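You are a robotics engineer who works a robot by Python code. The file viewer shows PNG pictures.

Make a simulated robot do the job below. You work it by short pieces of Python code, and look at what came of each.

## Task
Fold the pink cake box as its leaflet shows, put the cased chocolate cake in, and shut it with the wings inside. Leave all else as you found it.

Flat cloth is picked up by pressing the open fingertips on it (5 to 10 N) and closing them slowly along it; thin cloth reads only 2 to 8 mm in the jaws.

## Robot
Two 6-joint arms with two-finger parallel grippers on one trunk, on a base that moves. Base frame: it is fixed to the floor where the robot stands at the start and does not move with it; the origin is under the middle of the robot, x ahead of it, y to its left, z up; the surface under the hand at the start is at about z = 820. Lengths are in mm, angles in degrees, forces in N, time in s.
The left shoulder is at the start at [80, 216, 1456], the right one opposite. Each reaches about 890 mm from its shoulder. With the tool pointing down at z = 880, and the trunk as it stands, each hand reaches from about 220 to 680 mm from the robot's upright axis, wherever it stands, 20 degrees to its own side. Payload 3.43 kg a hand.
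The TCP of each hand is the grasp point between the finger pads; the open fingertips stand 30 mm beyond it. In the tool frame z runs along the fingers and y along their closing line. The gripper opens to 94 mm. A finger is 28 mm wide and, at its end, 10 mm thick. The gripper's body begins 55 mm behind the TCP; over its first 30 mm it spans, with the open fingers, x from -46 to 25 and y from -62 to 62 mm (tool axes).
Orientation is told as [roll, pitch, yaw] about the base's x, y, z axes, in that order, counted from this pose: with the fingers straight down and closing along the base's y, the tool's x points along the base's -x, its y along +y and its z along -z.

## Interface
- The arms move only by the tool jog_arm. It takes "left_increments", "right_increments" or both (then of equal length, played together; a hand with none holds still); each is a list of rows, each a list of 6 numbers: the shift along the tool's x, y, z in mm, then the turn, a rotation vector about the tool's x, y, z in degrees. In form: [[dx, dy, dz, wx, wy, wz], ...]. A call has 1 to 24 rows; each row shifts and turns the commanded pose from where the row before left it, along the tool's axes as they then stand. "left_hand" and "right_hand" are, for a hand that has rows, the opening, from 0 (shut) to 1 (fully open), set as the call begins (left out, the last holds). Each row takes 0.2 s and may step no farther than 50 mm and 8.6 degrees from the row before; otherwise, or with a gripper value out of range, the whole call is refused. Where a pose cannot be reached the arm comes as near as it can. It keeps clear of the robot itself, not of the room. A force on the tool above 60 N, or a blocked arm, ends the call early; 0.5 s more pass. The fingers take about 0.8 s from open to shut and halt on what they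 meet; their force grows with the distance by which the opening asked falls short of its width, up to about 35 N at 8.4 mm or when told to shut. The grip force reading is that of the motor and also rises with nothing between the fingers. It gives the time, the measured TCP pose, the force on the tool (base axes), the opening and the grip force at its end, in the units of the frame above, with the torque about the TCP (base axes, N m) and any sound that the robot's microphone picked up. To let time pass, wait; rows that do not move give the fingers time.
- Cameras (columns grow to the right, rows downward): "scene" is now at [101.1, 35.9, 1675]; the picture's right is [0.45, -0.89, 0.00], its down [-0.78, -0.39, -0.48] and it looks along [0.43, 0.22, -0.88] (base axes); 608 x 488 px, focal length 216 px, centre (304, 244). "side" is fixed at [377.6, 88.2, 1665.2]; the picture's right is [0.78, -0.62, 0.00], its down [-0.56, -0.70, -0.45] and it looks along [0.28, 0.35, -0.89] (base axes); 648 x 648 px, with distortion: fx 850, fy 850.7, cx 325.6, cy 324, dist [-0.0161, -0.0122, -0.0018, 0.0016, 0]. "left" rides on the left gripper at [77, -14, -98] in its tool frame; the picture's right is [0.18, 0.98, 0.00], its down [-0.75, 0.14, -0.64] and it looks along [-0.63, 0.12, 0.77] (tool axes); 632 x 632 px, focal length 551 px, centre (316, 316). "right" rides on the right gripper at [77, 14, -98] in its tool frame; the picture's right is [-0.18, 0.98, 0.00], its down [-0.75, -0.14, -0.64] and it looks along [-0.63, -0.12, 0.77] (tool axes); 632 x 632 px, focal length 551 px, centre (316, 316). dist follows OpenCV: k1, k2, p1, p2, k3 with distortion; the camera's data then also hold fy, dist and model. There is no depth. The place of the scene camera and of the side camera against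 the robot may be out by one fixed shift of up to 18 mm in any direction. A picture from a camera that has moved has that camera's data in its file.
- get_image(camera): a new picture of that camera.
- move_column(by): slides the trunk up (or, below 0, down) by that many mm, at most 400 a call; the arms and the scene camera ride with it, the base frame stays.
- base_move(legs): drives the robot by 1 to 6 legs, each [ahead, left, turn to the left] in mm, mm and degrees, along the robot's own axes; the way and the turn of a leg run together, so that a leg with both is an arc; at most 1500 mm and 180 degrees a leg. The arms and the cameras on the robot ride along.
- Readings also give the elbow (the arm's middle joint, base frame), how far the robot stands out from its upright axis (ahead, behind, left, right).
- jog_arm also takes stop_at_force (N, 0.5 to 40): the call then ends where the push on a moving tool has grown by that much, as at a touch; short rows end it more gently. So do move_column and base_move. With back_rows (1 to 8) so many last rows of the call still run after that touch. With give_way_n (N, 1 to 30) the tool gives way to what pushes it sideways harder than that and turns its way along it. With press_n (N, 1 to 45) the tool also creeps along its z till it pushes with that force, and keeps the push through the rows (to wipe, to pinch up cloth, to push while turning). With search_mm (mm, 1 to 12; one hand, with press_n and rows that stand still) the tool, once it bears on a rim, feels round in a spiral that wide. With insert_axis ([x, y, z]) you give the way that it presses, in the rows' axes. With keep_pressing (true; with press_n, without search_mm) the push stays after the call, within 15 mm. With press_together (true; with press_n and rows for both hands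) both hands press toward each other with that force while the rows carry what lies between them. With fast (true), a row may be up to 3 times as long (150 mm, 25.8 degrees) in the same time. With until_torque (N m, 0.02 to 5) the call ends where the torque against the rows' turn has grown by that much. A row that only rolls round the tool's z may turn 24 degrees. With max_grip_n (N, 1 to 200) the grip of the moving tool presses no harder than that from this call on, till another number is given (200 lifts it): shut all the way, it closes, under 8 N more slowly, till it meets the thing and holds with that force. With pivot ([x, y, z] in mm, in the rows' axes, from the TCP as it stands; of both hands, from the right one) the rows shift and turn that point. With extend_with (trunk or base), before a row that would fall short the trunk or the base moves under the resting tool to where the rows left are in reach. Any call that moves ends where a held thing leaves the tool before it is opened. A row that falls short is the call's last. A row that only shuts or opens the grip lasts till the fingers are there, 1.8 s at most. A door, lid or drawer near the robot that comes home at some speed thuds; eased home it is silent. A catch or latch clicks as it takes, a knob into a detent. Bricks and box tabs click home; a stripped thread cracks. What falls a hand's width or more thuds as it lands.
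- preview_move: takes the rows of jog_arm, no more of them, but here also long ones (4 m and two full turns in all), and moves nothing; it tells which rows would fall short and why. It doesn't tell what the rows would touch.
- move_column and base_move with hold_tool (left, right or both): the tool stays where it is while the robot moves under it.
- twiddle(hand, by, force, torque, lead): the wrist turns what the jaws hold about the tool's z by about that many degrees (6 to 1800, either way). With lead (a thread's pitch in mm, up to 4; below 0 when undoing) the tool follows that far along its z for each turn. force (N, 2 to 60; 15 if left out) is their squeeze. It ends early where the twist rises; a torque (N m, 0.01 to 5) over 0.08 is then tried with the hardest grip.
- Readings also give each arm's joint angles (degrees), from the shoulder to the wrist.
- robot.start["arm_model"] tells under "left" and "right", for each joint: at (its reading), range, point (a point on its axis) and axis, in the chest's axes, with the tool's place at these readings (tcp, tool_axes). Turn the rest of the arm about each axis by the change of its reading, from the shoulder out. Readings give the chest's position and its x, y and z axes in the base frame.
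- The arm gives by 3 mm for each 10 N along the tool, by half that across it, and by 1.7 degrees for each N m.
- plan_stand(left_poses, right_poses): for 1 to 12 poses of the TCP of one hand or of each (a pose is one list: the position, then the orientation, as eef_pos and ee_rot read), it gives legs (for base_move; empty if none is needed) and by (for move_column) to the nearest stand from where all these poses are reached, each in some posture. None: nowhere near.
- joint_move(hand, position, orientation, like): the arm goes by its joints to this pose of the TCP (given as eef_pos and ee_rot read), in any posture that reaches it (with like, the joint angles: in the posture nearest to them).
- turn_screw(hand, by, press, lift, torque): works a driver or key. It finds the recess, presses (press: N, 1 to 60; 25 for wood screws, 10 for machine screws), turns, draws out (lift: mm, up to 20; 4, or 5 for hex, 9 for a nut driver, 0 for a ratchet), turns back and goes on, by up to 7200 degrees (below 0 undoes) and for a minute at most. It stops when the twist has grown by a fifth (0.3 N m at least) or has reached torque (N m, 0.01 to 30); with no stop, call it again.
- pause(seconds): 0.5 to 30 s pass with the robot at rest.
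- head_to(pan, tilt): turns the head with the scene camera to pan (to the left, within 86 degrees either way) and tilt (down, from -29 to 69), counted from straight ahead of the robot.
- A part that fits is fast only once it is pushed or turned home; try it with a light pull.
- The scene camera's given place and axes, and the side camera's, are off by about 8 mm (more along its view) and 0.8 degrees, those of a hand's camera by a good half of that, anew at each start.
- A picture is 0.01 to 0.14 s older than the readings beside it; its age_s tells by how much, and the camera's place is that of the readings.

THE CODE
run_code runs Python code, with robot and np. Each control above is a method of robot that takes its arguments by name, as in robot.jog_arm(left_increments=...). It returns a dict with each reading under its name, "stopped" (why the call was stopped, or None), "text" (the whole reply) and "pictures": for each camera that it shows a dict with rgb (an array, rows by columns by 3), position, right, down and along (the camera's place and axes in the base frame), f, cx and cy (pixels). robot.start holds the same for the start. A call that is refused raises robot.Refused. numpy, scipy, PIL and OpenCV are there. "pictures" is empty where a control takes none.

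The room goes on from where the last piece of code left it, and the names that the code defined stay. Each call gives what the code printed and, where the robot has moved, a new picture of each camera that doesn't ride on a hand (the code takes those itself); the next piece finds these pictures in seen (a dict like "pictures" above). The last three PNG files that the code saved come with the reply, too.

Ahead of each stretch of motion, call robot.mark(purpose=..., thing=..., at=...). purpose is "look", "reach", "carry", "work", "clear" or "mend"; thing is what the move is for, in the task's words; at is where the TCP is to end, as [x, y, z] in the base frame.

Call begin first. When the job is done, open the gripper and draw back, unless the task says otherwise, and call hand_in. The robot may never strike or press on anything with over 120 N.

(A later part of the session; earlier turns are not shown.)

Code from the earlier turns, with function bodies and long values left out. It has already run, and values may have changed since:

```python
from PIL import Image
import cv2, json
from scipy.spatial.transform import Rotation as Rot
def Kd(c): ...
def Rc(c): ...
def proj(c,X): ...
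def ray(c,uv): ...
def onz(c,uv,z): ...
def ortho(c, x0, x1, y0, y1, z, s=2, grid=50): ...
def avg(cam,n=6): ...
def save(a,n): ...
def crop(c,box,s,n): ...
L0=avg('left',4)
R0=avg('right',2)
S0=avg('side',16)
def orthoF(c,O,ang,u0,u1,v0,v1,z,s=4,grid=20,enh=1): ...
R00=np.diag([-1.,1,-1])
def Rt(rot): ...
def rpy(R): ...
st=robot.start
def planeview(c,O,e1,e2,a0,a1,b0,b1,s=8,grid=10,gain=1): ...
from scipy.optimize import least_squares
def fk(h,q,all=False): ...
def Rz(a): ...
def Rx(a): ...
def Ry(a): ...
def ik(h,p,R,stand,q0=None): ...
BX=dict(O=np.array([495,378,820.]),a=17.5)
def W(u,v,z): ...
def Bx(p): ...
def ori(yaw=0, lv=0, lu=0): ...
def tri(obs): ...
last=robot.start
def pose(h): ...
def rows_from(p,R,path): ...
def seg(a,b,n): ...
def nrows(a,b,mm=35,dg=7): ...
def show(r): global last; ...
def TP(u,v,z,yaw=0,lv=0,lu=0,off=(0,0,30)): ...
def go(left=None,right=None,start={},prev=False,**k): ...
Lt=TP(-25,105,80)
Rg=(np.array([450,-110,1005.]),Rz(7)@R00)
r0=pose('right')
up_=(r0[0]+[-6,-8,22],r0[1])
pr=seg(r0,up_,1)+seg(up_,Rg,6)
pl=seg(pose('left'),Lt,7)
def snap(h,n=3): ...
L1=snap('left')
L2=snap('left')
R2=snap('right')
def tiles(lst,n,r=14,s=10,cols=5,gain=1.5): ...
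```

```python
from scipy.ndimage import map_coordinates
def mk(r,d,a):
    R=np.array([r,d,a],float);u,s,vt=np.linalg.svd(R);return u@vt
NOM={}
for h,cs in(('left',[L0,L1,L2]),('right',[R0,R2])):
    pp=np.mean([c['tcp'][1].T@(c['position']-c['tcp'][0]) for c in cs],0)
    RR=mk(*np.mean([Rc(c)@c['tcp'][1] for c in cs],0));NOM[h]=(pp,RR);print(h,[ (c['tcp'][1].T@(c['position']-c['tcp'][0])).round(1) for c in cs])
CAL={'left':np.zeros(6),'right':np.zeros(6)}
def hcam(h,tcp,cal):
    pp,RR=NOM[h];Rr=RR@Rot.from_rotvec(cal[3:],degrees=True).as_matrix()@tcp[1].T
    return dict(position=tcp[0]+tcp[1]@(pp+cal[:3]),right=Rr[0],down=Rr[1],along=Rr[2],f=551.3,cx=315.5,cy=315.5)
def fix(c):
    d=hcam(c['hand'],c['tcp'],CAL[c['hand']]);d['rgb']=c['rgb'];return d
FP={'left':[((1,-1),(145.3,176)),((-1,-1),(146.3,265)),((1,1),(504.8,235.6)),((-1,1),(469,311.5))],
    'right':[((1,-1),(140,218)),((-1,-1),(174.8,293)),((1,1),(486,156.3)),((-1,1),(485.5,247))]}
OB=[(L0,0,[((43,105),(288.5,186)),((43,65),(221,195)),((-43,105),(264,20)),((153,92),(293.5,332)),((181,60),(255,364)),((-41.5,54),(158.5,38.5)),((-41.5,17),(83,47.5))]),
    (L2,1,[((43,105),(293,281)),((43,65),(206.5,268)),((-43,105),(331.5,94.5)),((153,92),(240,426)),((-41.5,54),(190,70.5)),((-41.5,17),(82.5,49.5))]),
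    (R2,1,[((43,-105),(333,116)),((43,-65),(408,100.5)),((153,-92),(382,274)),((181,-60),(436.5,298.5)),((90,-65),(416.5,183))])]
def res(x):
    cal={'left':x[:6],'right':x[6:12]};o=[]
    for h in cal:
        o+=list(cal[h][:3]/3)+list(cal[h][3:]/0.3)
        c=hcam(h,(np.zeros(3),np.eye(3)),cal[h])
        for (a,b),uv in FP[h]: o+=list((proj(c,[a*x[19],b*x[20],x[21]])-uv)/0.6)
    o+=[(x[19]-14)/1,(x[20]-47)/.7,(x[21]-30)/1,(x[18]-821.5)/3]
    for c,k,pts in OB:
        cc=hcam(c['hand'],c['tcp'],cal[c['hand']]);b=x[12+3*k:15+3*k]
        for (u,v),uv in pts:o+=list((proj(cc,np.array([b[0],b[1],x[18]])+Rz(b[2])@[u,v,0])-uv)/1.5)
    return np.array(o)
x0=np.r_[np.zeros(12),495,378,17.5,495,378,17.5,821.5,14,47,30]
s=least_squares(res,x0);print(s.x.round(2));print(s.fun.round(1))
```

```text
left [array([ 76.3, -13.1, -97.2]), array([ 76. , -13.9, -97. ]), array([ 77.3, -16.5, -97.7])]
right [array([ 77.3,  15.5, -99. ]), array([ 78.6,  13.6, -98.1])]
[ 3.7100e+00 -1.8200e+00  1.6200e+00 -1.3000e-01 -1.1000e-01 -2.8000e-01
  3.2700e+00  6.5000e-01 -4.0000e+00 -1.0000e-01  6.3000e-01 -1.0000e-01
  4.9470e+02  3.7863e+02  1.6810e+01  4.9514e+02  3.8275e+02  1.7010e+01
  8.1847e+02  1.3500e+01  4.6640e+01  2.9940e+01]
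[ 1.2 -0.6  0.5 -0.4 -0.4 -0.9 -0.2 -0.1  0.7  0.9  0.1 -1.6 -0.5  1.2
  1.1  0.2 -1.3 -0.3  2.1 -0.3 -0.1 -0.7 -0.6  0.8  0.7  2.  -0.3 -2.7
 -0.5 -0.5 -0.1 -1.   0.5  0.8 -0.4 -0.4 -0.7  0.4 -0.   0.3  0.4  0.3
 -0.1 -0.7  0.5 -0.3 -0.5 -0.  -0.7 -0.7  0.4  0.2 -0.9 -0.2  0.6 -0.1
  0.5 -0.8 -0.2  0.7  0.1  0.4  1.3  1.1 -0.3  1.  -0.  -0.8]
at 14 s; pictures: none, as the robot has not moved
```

```python
np.set_printoptions(suppress=True,linewidth=160)
for h in('left','right','left'):
    r=robot.get_image(camera=h);c=r['pictures'][h];print(r.keys() if h=='right' else '',r.get(h+'_eef_pos'),r.get(h+'_ee_rot'),c['position'],r['text'][:300])
print(L2['position'],R2['position'])
for c in (L0,L1,L2,R0,R2): print((Rc(c)@c['tcp'][1]).round(4).ravel())
```

```text
None None [ 369.3  434.  1026.5] taken
dict_keys(['stopped', 'text', 'taken', 'pictures']) None None [ 458.5  274.7 1103.2] taken
 None None [ 369.3  434.  1026.5] taken
[ 369.3  434.  1026.5] [ 458.5  274.7 1103.2]
[ 0.1836  0.983  -0.001  -0.7538  0.1401 -0.642  -0.6309  0.1186  0.7667]
[ 0.1849  0.9828 -0.0017 -0.7532  0.1406 -0.6426 -0.6313  0.1201  0.7662]
[ 0.1825  0.9832 -0.0026 -0.7538  0.1382 -0.6424 -0.6313  0.1192  0.7663]
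[-0.1861  0.9825  0.0003 -0.7534 -0.1425 -0.642  -0.6307 -0.1197  0.7667]
[-0.1842  0.9829 -0.0008 -0.7532 -0.1417 -0.6424 -0.6315 -0.1177  0.7664]
at 14 s; pictures: none, as the robot has not moved
```

```python
NOM['left']=(np.array([77,-14.3,-98.]),mk([0.1846,0.9828,0],[-0.7535,0.1415,-0.642],[-0.631,0.1185,0.7666]))
NOM['right']=(np.array([77,14.3,-98.]),mk([-0.1846,0.9828,0],[-0.7535,-0.1415,-0.642],[-0.631,-0.1185,0.7666]))
def blend(c):
    h=c['hand'];R2_=Rc(c).T@NOM[h][1];p,R=c['tcp'];Rm=mk(*((R+R2_)/2));c['tcp']=((p+c['position']-Rm@NOM[h][0])/2,Rm)
for c in (L0,L1,L2,R0,R2): blend(c)
def snap(h,n=3):
    c=avg(h,n); c['tcp']=pose(h); c['open']=last[h+'_opening']; c['hand']=h; blend(c); return c
s=least_squares(res,x0);print(s.x.round(2),s.cost)
CAL={'left':s.x[:6],'right':s.x[6:12]}
BX=dict(O=np.array([s.x[15],s.x[16],820.]),a=s.x[17])
CMD={'left':L2['tcp'],'right':R2['tcp']}
def mv(left=None,right=None,prev=False,**k):
    if prev: return go(left,right,start=CMD,prev=True)
    r=go(left,right,start=CMD,**k)
    for h,pth in(('left',left),('right',right)):
        if pth is not None:
            CMD[h]=pth[-1]
            p,R=pose(h);print('   ',h,'meas-cmd',(Rz(-BX['a'])@(p-CMD[h][0])).round(1),(Rz(-BX['a'])@Rot.from_matrix(R@CMD[h][1].T).as_rotvec(degrees=True)).round(1))
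            if r['stopped'] or 'press_n' in k: CMD[h]=pose(h)
    return r
def ok(left=None,right=None):
    a={}
    if left is not None:a['left_increments']=rows_from(*CMD['left'],left)
    if right is not None:a['right_increments']=rows_from(*CMD['right'],right)
    t=robot.preview_move(**a)['text'];print('PREVIEW',t);return 'short' not in t
def hands(n='h.png'):
    global Lc,Rc_
    Lc=snap('left');Rc_=snap('right');save(np.hstack([Lc['rgb'][::-1,::-1],Rc_['rgb'][::-1,::-1]]),n)
Lt=TP(0,109,8,lv=2.5,off=(0,25,30));Rg=TP(0,-35,12,lv=-30)
pl=seg(CMD['left'],Lt,7);pr=seg(CMD['right'],Rg,7)
if ok(pl,pr):
    robot.mark(purpose='reach',thing='pink cake box: left side wall and floor',at=Lt[0].tolist())
    mv(pl,pr,left_hand=50/94,right_hand=0);hands()
```

```text
[  2.98  -2.04   2.59  -0.01  -0.12  -0.32   4.05   1.38  -4.07  -0.24   0.71  -0.21 495.09 379.43  16.79 495.38 381.96  16.96 818.03  13.46  46.49  29.79] 23.181606390717597
PREVIEW every row is in reach
t 15.7 stopped None
  >> left joints allow a turn about the tool's z of: [190.0, -150.0]
  >> right joints allow a turn about the tool's z of: [170.0, -170.0]
   left tip [-0.3 82.4  9.1] rot [-2.2, -0.1, 17.2] F [-0.2  1.4 -0.9] T [-0.01, -0.03, -0.01] open 50.3 0.1
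   right tip [  2.7 -35.2  11.2] rot [30.0, 0.1, 16.8] F [-1.   0.3  0.5] T [-0.01, -0.03, 0.01] open 0.0 27.0
    left meas-cmd [-0.3 -1.8  0. ] [ 0.3 -0.1  0.2]
    right meas-cmd [ 2.7 -0.2 -0.8] [ 0.   0.1 -0.2]
at 16 s; pictures: scene, side, h.png
```

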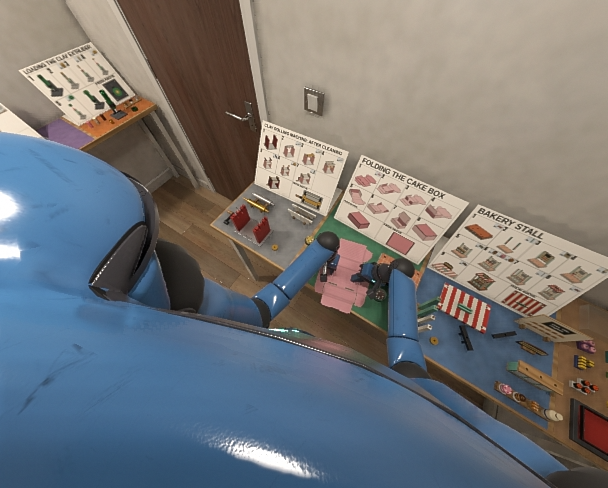

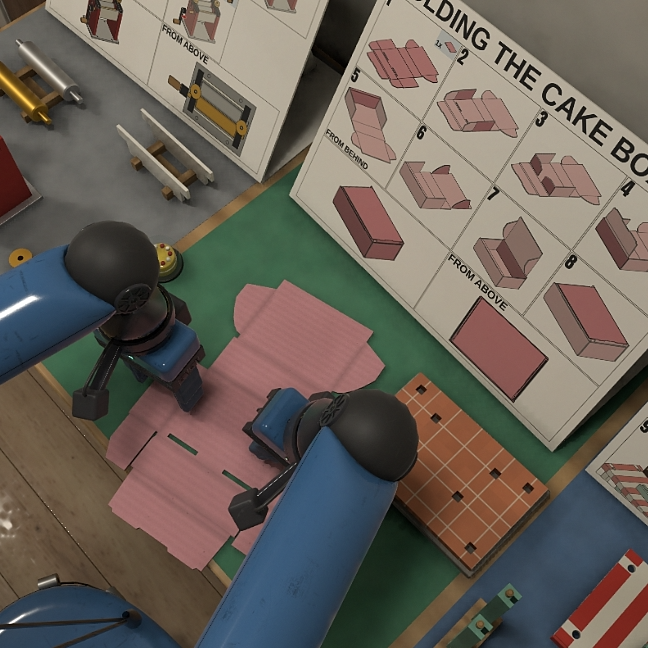

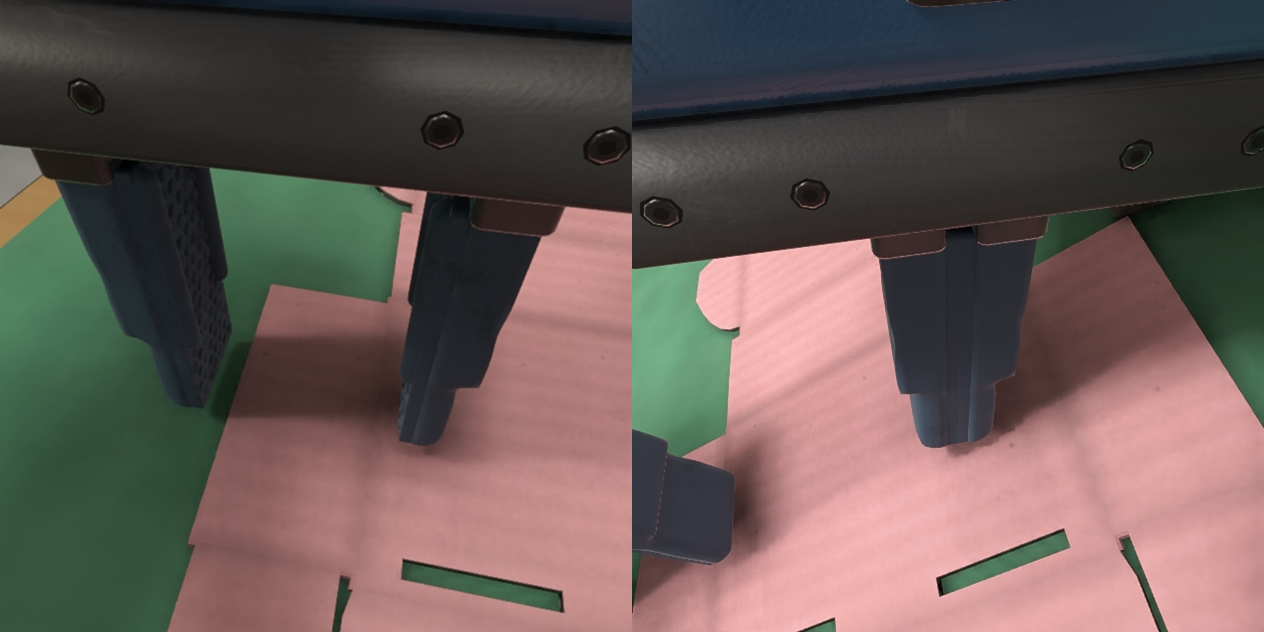

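```python
def und(h,uv): return (631-(uv[0]-(632 if h=='right' else 0)),631-uv[1])
def locate(c,pts,free=False):
    cc=fix(c);h=c['hand']
    def f(x):
        Rb=Rz(x[3])@Rx(x[4])@Ry(x[5])
        return np.r_[np.concatenate([proj(cc,x[:3]+Rb@np.r_[q,0][:3])-und(h,uv) for q,uv in pts]),x[4:]/(5 if free else 0.3)]
    s=least_squares(f,np.r_[BX['O'],BX['a'],0,0]);print(h,'box',s.x.round(2),'in BX',Bx(s.x[:3]).round(1),'rms',np.sqrt(np.mean(s.fun**2)).round(2));return s.x
L3,R3=Lc,Rc_
pL3=[((43,105),(271.5,284)),((43,65),(389,302)),((-43,105),(189,543.5)),((-36.5,54),(404,559)),((-41.5,54),(401.5,579)),((-41.5,17),(564,612)),((-36.5,17),(562,591))]
pR3=[((43,-105),(1129,216)),((-36.5,-54),(1063,529)),((-41.5,-54),(1070,546)),((-36.5,-17),(936,578)),((-41.5,-17),(940,596.5)),((-36.5,17),(835,618)),((90,65),(733,338)),((43,65),(725,436))]
locate(L3,pL3);locate(R3,pR3);locate(L3,pL3,1);locate(R3,pR3,1)
def sh(P_,du=0,dv=0,dz=0): return (P_[0]+Rz(BX['a'])@np.array([du,dv,dz],float),P_[1])
robot.mark(purpose='work',thing='pink cake box: hold the floor down',at=sh(CMD['right'],dz=-10)[0].tolist())
mv(right=seg(CMD['right'],sh(CMD['right'],dz=-5),1)+seg(sh(CMD['right'],dz=-5),sh(CMD['right'],dz=-16),11),stop_at_force=7)
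hands()
```

```text
left box [495.74 380.81 817.28  17.12   0.02  -0.2 ] in BX [ 0.  -1.2 -2.7] rms 0.7
right box [494.58 384.46 817.33  17.04  -0.39  -0.14] in BX [-0.   2.6 -2.7] rms 1.4
left box [495.77 380.8  817.48  17.11  -0.18  -0.54] in BX [ 0.  -1.2 -2.5] rms 0.65
right box [494.59 384.52 817.23  17.    -0.59  -0.34] in BX [-0.   2.7 -2.8] rms 1.34
t 17.2 stopped stopped in row 5 (right hand): the force on the tool changed by as much as was asked; the commanded pose now lies on the row's line, as far along as the tool got
  >> right joints allow a turn about the tool's z of: [170.0, -170.0]
  >> stopped in row 5 (right hand): the force on the tool changed by as much as was asked; the commanded pose now lies on the row's line, as far along as the tool got
   left tip [-0.4 82.6 10.1] rot [-2.4, -0.2, 17.1] F [ 0.4 -0.  -0.1] T [-0.01, -0.02, 0.0] open 50.3 0.1
   right tip [  1.1 -35.9   7.8] rot [30.3, 0.0, 16.9] F [0.1 0.3 2.2] T [0.01, 0.05, 0.0] open 0.0 27.4
    right meas-cmd [ 1.1 -1.  11.7] [ 0.3 -0.  -0.1]
at 17 s; pictures: scene, side, h.png
```

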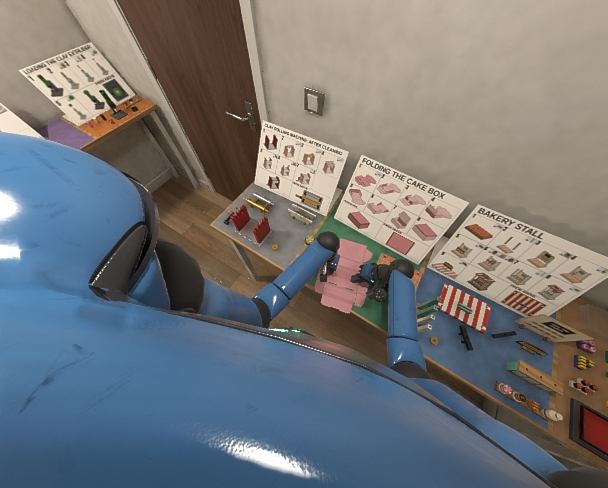

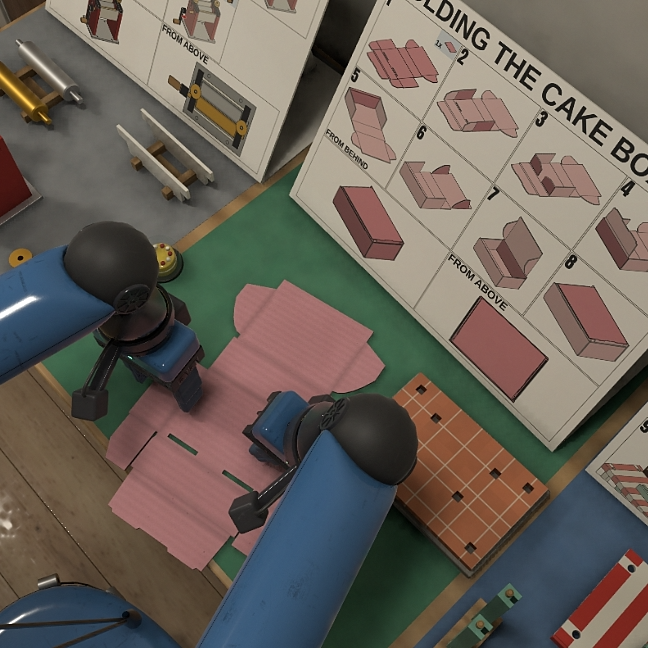

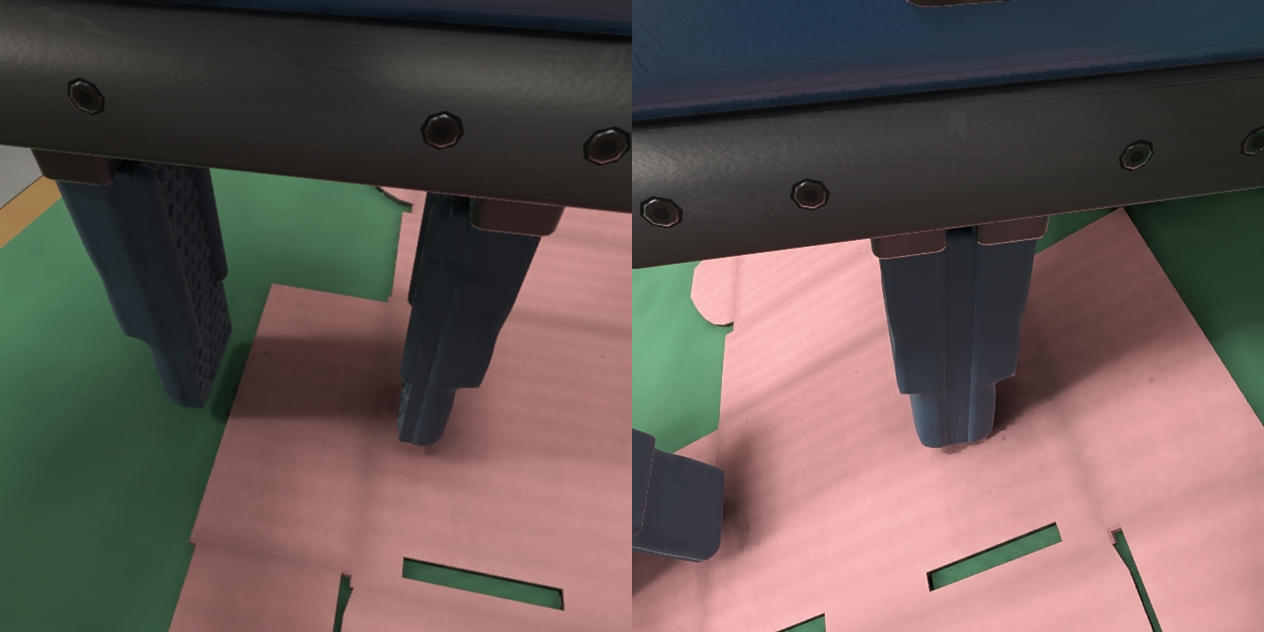

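```python
R4=Rc_
pR4=[((43,-105),(1123,206)),((-36.5,-54),(1055,522)),((-41.5,-54),(1062,540)),((-36.5,-17),(927,572)),((-41.5,-17),(931,591)),((-36.5,17),(825,613)),((90,65),(726,333)),((43,65),(717,430))]
locate(R4,pR4);print(Bx(R4['tcp'][0]),Bx(R3['tcp'][0]))
mv(right=[sh(CMD['right'],dz=-1.8)]*3)
robot.mark(purpose='reach',thing='pink cake box: left side wall',at=sh(CMD['left'],dz=-9)[0].tolist())
a=sh(CMD['left'],dz=-4)
mv(left=[a]+seg(a,sh(a,dz=-13),16),stop_at_force=3)
hands()
```

```text
right box [494.1  383.95 818.26  17.05  -0.38  -0.32] in BX [-0.6  2.3 -1.7] rms 1.2
[  0.90957681 -50.36602638  34.26273084] [  2.52780946 -49.65365932  37.33005123]
t 17.8 stopped None
  >> right joints allow a turn about the tool's z of: [170.0, -170.0]
   left tip [-0.5 82.8 10.1] rot [-2.4, -0.2, 17.1] F [-0.4  0.2 -0.4] T [-0.05, 0.0, 0.01] open 50.3 0.1
   right tip [  1.1 -36.    7.5] rot [30.2, -0.2, 16.8] F [1.  1.3 4.9] T [0.07, 0.04, 0.05] open 0.0 27.0
    right meas-cmd [-0.1 -0.1  1.5] [-0.1 -0.2 -0.1]
t 20.1 stopped stopped in row 9 (left hand): the force on the tool changed by as much as was asked; the commanded pose now lies on the row's line, as far along as the tool got
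  >> left joints allow a turn about the tool's z of: [190.0, -150.0]
  >> stopped in row 9 (left hand): the force on the tool changed by as much as was asked; the commanded pose now lies on the row's line, as far along as the tool got
   left tip [-0.8 83.2  1.5] rot [-2.4, -0.2, 17.1] F [0.4 0.8 1.3] T [-0.06, 0.0, 0.04] open 50.3 0.0
   right tip [  1.  -36.    7.9] rot [30.3, -0.2, 16.7] F [-0.4  1.6  1.5] T [0.02, 0.07, -0.02] open 0.0 27.3
    left meas-cmd [-0.9 -0.9  9.4] [ 0.1 -0.2  0.1]
at 20 s; pictures: scene, side, h.png
```

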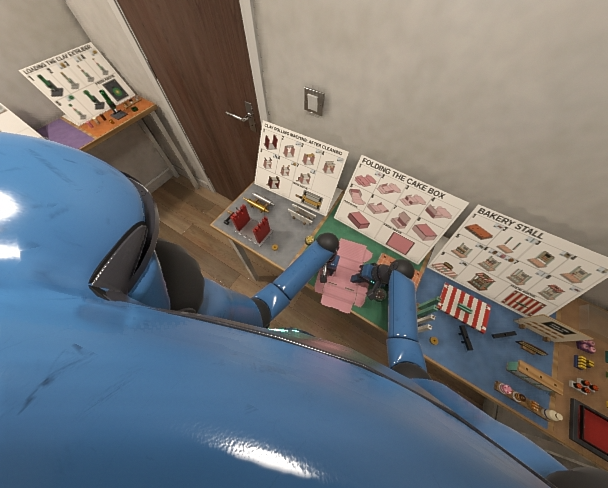

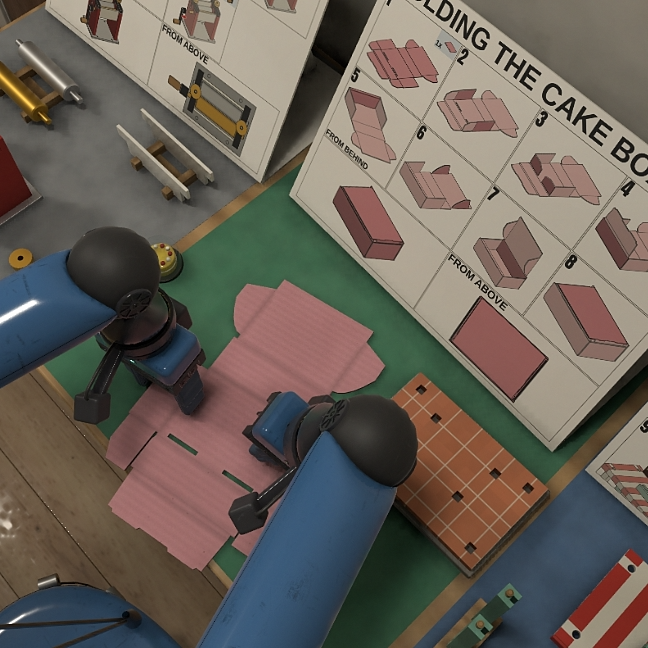

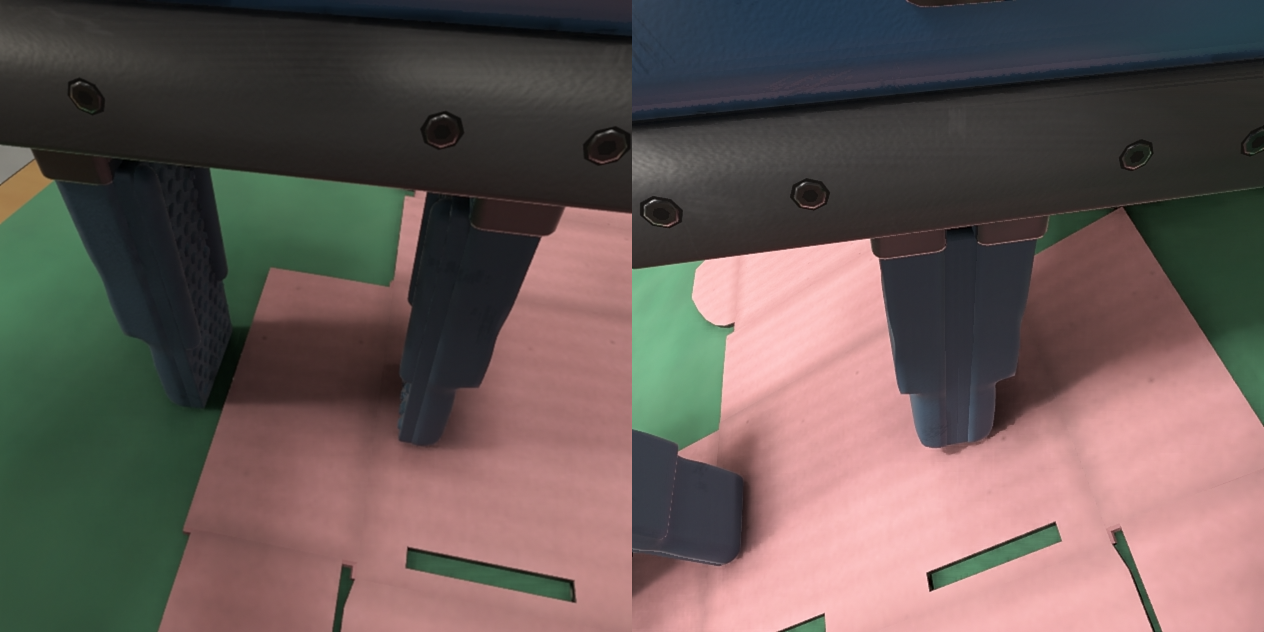

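```python
L4=Lc
pL4=[((43,105),(270.5,267)),((43,65),(391,285.5)),((-43,105),(184,531)),((-36.5,54),(408,546.5)),((-41.5,54),(406,567.5)),((-41.5,17),(576,602.5)),((-36.5,17),(573,580))]
OB2=OB+[(c,1,[(q,und(c['hand'],uv)) for q,uv in pts]) for c,pts in((L3,pL3),(L4,pL4),(R3,pR3),(R4,pR4))]
FP2={h:[(ab,94,uv) for ab,uv in FP[h]] for h in FP}
FP2['left']+=[((1,1),50.3,und('left',(202.5,408))),((-1,1),50.3,und('left',(232,331))),((1,-1),50.3,und('left',(399.5,440.5)))]
keys=sorted({(q[0],abs(q[1])) for c,k,p in OB2 for q,uv in p})
def res2(x):
    cal={'left':x[:6],'right':x[6:12]};o=[]
    for h in cal:
        o+=list(cal[h][:3]/3.5)+list(cal[h][3:]/0.4)
        c=hcam(h,(np.zeros(3),np.eye(3)),cal[h])
        for (a,b),w,uv in FP2[h]: o+=list((proj(c,[a*x[19],b*(w/2+x[20]),x[21]])-uv)/0.7)
    o+=[(x[19]-14)/1,(x[20])/1,(x[21]-30)/1.5,(x[18]-821.7)/.4,(x[22]-1)/.015]
    D=x[23:23+2*len(keys)].reshape(-1,2);N=x[23+2*len(keys):].reshape(-1,3)
    o+=list(D.ravel()/0.5)+list(N.ravel()/0.7)
    for (c,k,pts),nn in zip(OB2,N):
        cc=hcam(c['hand'],(c['tcp'][0]+nn,c['tcp'][1]),cal[c['hand']]);b=x[12+3*k:15+3*k]
        Q=np.array([[u+D[keys.index((u,abs(v)))][0],v+np.sign(v)*D[keys.index((u,abs(v)))][1],0] for (u,v),uv in pts])*x[22]
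        o+=list(((proj(cc,np.array([b[0],b[1],x[18]])+Q@Rz(b[2]).T)-[uv for q,uv in pts])/1.).ravel())
    return np.array(o)
s=least_squares(res2,np.r_[x0[:19],14,0,30,1,np.zeros(2*len(keys)+3*len(OB2))]);print(s.x[:23].round(3),s.cost)
print(dict(zip(keys,s.x[23:23+2*len(keys)].reshape(-1,2).round(1).tolist())));print(s.x[23+2*len(keys):].reshape(-1,3).round(1))
im=Image.fromarray(np.clip(Lc['rgb'][::-1,::-1]*1.8,0,255).astype(np.uint8)).crop((130,250,480,600));im.resize((1050,1050),Image.LANCZOS).save('z.png')
```

```text
[  4.804  -3.442  -0.061   0.249  -0.304  -0.129   6.043   0.917  -7.141   0.085   0.518  -0.157 491.53  380.701  16.879 492.176 381.165  17.236 821.793
  13.737   0.915  31.04    0.991] 43.53841471620425
{(-43, 105): [-0.1, -0.3], (-41.5, 17): [0.1, -0.1], (-41.5, 54): [0.2, -0.2], (-36.5, 17): [-0.4, -0.1], (-36.5, 54): [-0.3, -0.4], (43, 65): [-0.2, 0.2], (43, 105): [-0.1, -0.1], (90, 65): [1.0, -0.3], (153, 92): [-0.3, 0.5], (181, 60): [-0.1, -0.1]}
[[-0.   0.  -0.2]
 [-0.1 -0.5 -0.5]
 [ 0.3  0.   0.2]
 [-0.6  0.7  0.5]
 [-0.3  0.1  0.1]
 [ 0.1 -0.4  0.3]
 [ 0.6  0.1 -0.5]]
at 20 s; pictures: z.png
```

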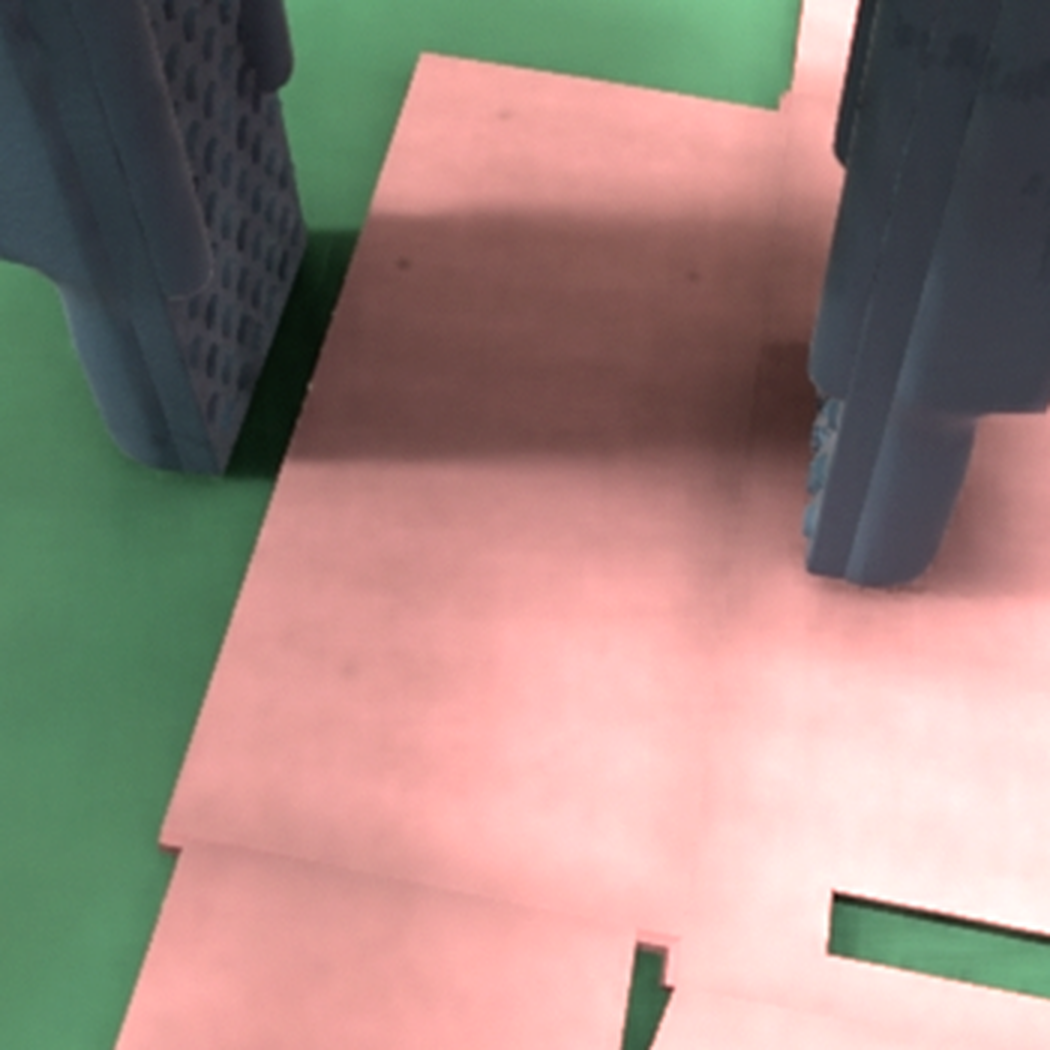

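```python
CAL={'left':s.x[:6].copy(),'right':s.x[6:12].copy()}
BX=dict(O=np.array([s.x[15],s.x[16],820.]),a=s.x[17])
def hold(h,n=10):
    return mv(**{h:[CMD[h]]*3},press_n=n,keep_pressing=True,insert_axis=(CMD[h][1].T@[0,0,-1.]).tolist())
robot.mark(purpose='work',thing='pink cake box: hold the floor down',at=CMD['right'][0].tolist())
hold('right',10)
robot.mark(purpose='work',thing='pink cake box: fold the left side wall up',at=sh(CMD['left'],dv=-5)[0].tolist())
a=CMD['left']
mv(left=seg(a,sh(a,dv=-5),4)+[sh(a,dv=-5)]*2)
hands()
```

```text
t 21.0 stopped None
  >> right joints allow a turn about the tool's z of: [170.0, -170.0]
   left tip [ 2.5 82.9  1.7] rot [-2.5, -0.2, 17.1] F [0.6 0.6 1.5] T [-0.02, 0.03, 0.0] open 50.3 0.1
   right tip [  5.1 -34.9   6.7] rot [30.4, -0.3, 16.8] F [-1.6 -0.3  9.8] T [0.06, 0.1, 0.06] open 0.0 27.3
    right meas-cmd [0.7 1.2 0.7] [ 0.1 -0.3 -0.1]
t 22.3 stopped None
  >> left joints allow a turn about the tool's z of: [190.0, -150.0]
   left tip [ 1.1 78.1  1.6] rot [-2.4, -0.3, 17.0] F [-0.2  0.8  0.3] T [0.02, 0.01, 0.0] open 50.3 0.1
   right tip [  5.1 -34.9   6.8] rot [30.4, -0.3, 16.8] F [-2.2  0.3  9.3] T [0.03, 0.09, 0.01] open 0.0 27.2
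    left meas-cmd [-1.8  0.1  0.1] [-0.  -0.1 -0.1]
at 22 s; pictures: scene, side, h.png
```

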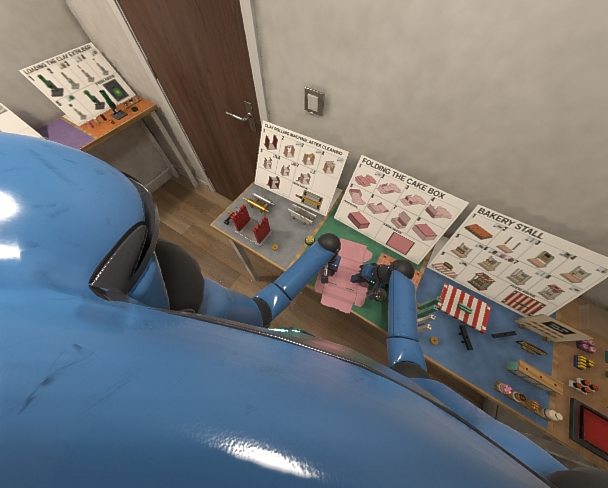

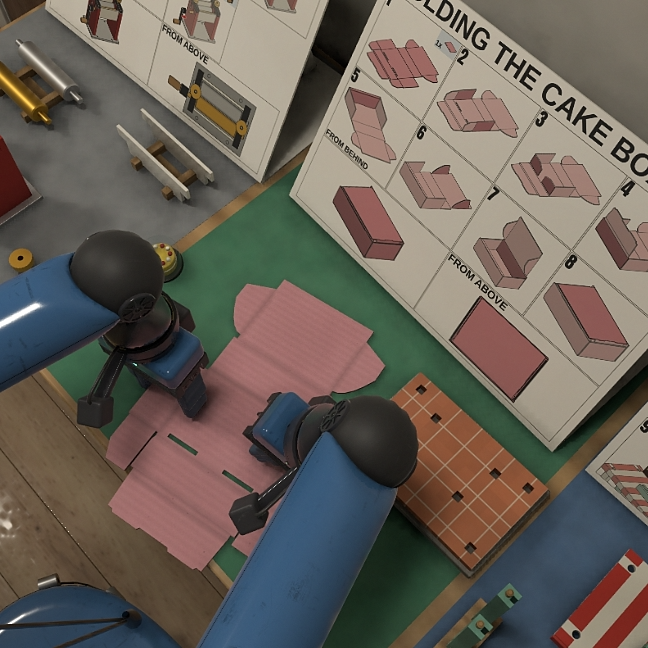

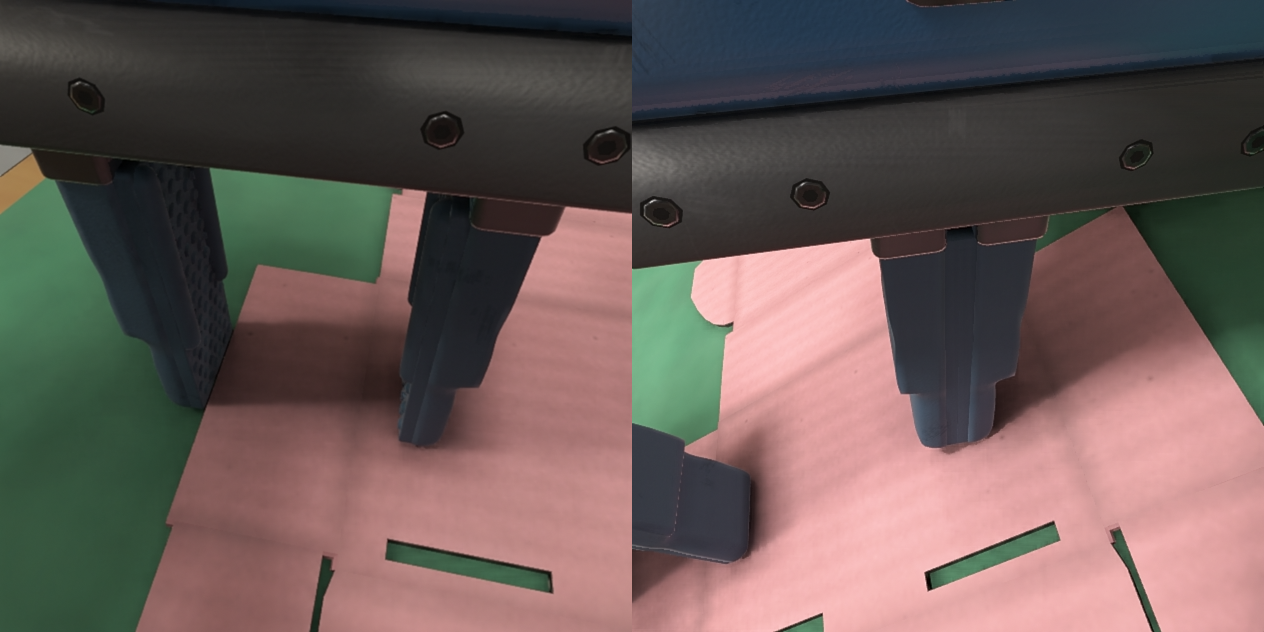

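```python
a=CMD['left']
mv(left=[sh(a,dv=-1.2,dz=-0.3)]*3)
```

```text
t 23.0 stopped None
  >> left joints allow a turn about the tool's z of: [190.0, -140.0]
   left tip [ 1.  77.7  1.2] rot [-2.3, -0.2, 17.1] F [-0.6  1.1  0.3] T [0.01, 0.04, 0.05] open 50.5 0.6
   right tip [  5.1 -34.9   6.8] rot [30.4, -0.3, 16.8] F [-2.1  0.4  9.5] T [0.04, 0.07, 0.05] open 0.0 27.0
    left meas-cmd [-1.9  0.8  0. ] [ 0.1 -0.   0. ]
at 23 s; pictures: scene, side
```

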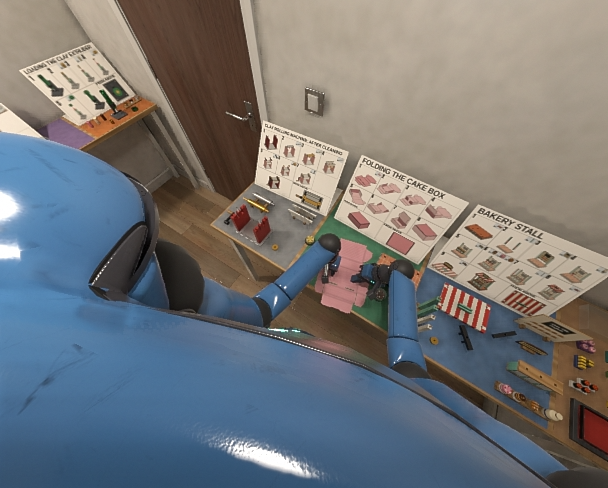

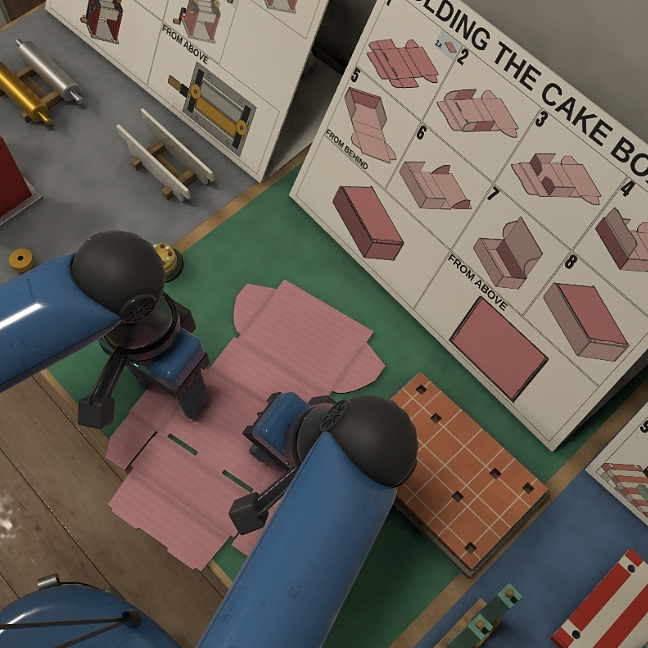

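```python
def pt(P_,off): return Bx(P_[0]+P_[1]@np.array(off,float))
offL=(0,25,30)
q0=pt(CMD['left'],offL);print(q0)
def arcL(th,pre,lv,L=39.7):
    t=np.radians(th);return TP(q0[0],q0[1]-L+(L-pre)*np.cos(t),q0[2]+(L-pre)*np.sin(t),lv=lv,off=offL)
pl=[arcL(0,1,2.5),arcL(0,1,2.5)]+[arcL(t,1.1,2.5+t*.2) for t in(3,7,12,18,24,30,30,30)]
robot.mark(purpose='work',thing='pink cake box: fold the left side wall up',at=pl[-1][0].tolist())
mv(left=pl);hands()
```

```text
[  2.98850871 101.80419345   0.17961274]
t 25.3 stopped None
  >> left joints allow a turn about the tool's z of: [190.0, -150.0]
   left tip [ 0.6 71.3 23.4] rot [-8.4, -0.2, 17.1] F [-0.6  0.6 -0.4] T [0.03, -0.02, -0.01] open 50.3 0.0
   right tip [  5.1 -35.    6.8] rot [30.4, -0.3, 16.8] F [-2.1 -0.2  9.5] T [0.01, 0.07, -0.03] open 0.0 27.2
    left meas-cmd [-2.5  0.5  0.3] [ 0.1 -0.2 -0.1]
at 25 s; pictures: scene, side, h.png
```

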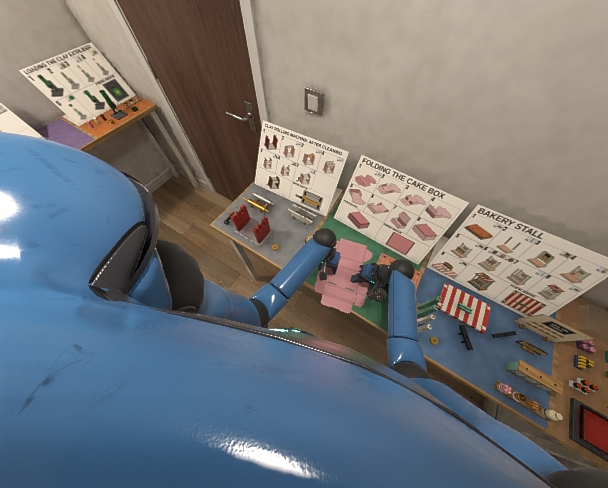

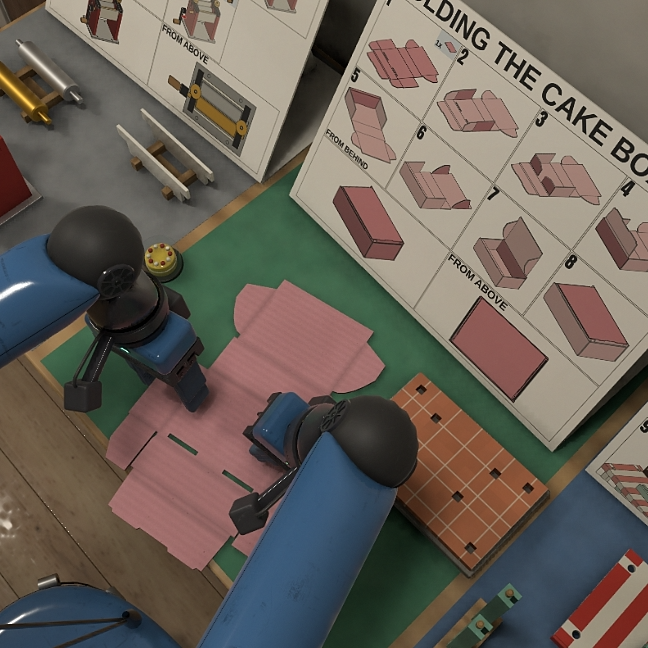

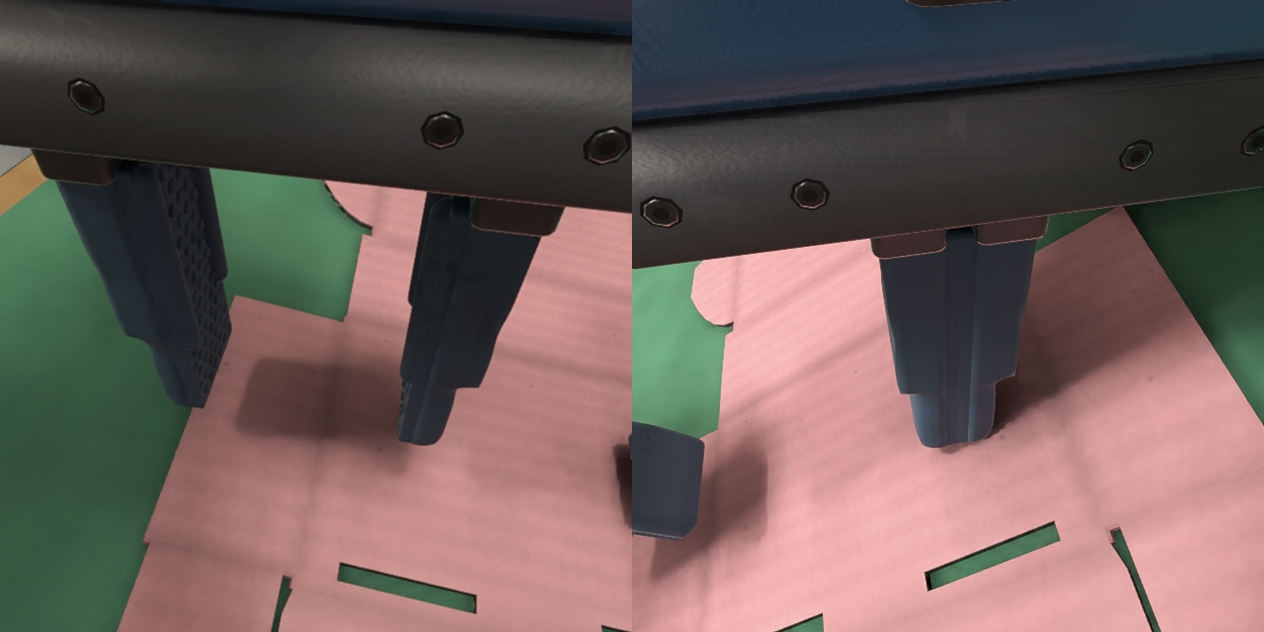

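```python
S2=avg('side',6)
save(np.hstack([orthoF(c,[487,381.5],17.5,-145,60,-20,135,821,4,enh=2) for c in(S0,S2)]),'o.png')
SC=0.991
locate(Lc,[(np.array(q)*SC,uv) for q,uv in[((43,105),(236,294.5)),((43,65),(345,321.5)),((-43,105),(144,541)),((-36.5,54),(340,562)),((-41.5,54),(337,580)),((-41.5,17),(476,613)),((-36.5,17),(476,595))]])
```

```text
left box [491.83 380.02 821.43  16.9    0.13  -0.24] in BX [-0.7 -1.   1.4] rms 0.73
at 25 s; pictures: o.png
```

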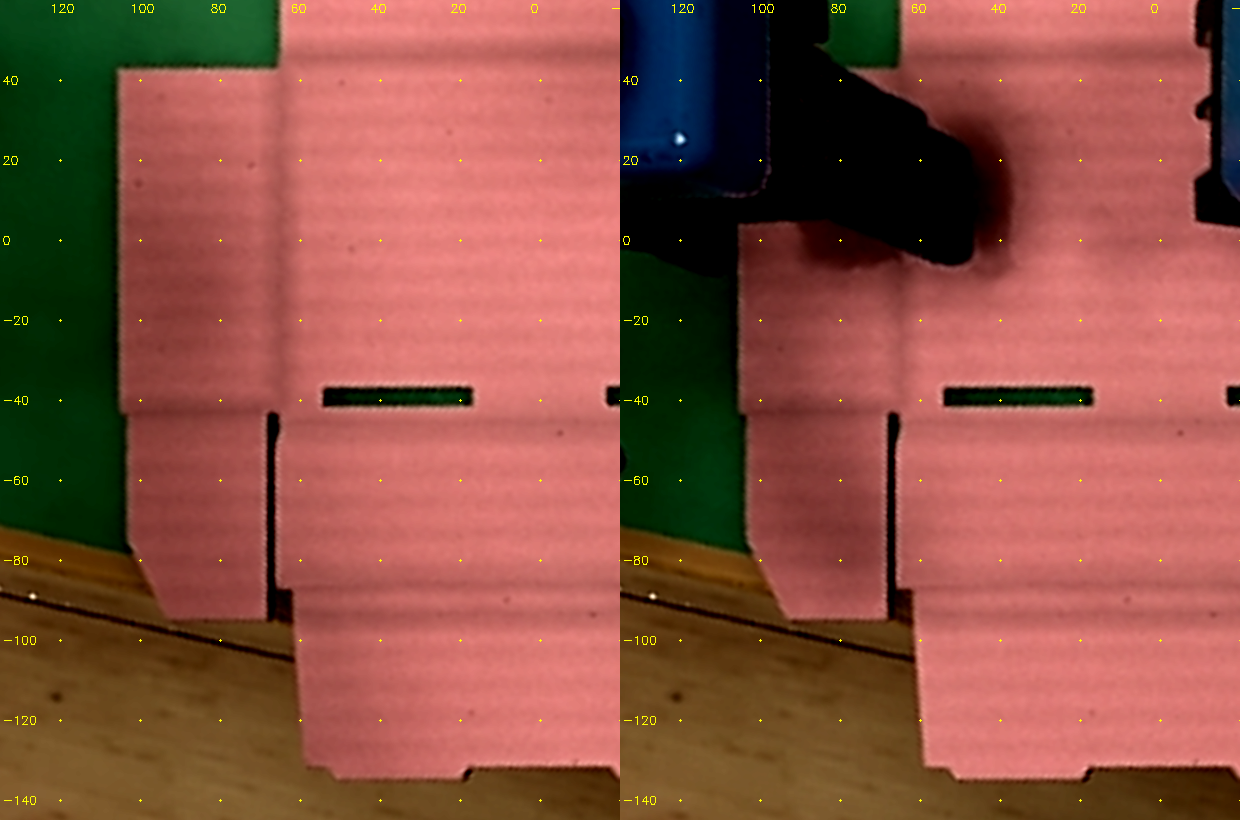

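```python
f=lambda v,z,lv=1.7:TP(3,v,z,lv=lv,off=offL)
pl=[f(103,12,5),f(105.5,4),f(105.5,0.5),f(105,-0.6),f(103.5,-0.6),f(102,-0.6),f(100.6,-0.6)]+[f(100.6,-0.6)]*3
robot.mark(purpose='mend',thing='pink cake box: take the left side wall by its edge again',at=pl[-1][0].tolist())
mv(left=pl);hands()
def zoom(c,box,n='z.png',s=3,g=1.6):
    im=Image.fromarray(np.clip(c['rgb'][::-1,::-1]*float(g),0,255).astype(np.uint8)).crop(box);im.resize((im.width*s,im.height*s),Image.LANCZOS).save(n)
zoom(Lc,(130,250,480,600))
```

```text
t 27.4 stopped None
  >> left joints allow a turn about the tool's z of: [190.0, -140.0]
   left tip [ 3.1 78.5  1.9] rot [-1.8, -0.2, 17.0] F [1.3 6.8 5.2] T [0.06, 0.01, -0.05] open 50.3 0.0
   right tip [  5.2 -34.9   6.8] rot [30.3, -0.3, 16.8] F [-1.9 -1.   9.7] T [-0.03, 0.07, 0.03] open 0.0 26.5
    left meas-cmd [-0.   2.9  1.8] [-0.1 -0.2 -0.2]
at 27 s; pictures: scene, side, h.png, z.png
```

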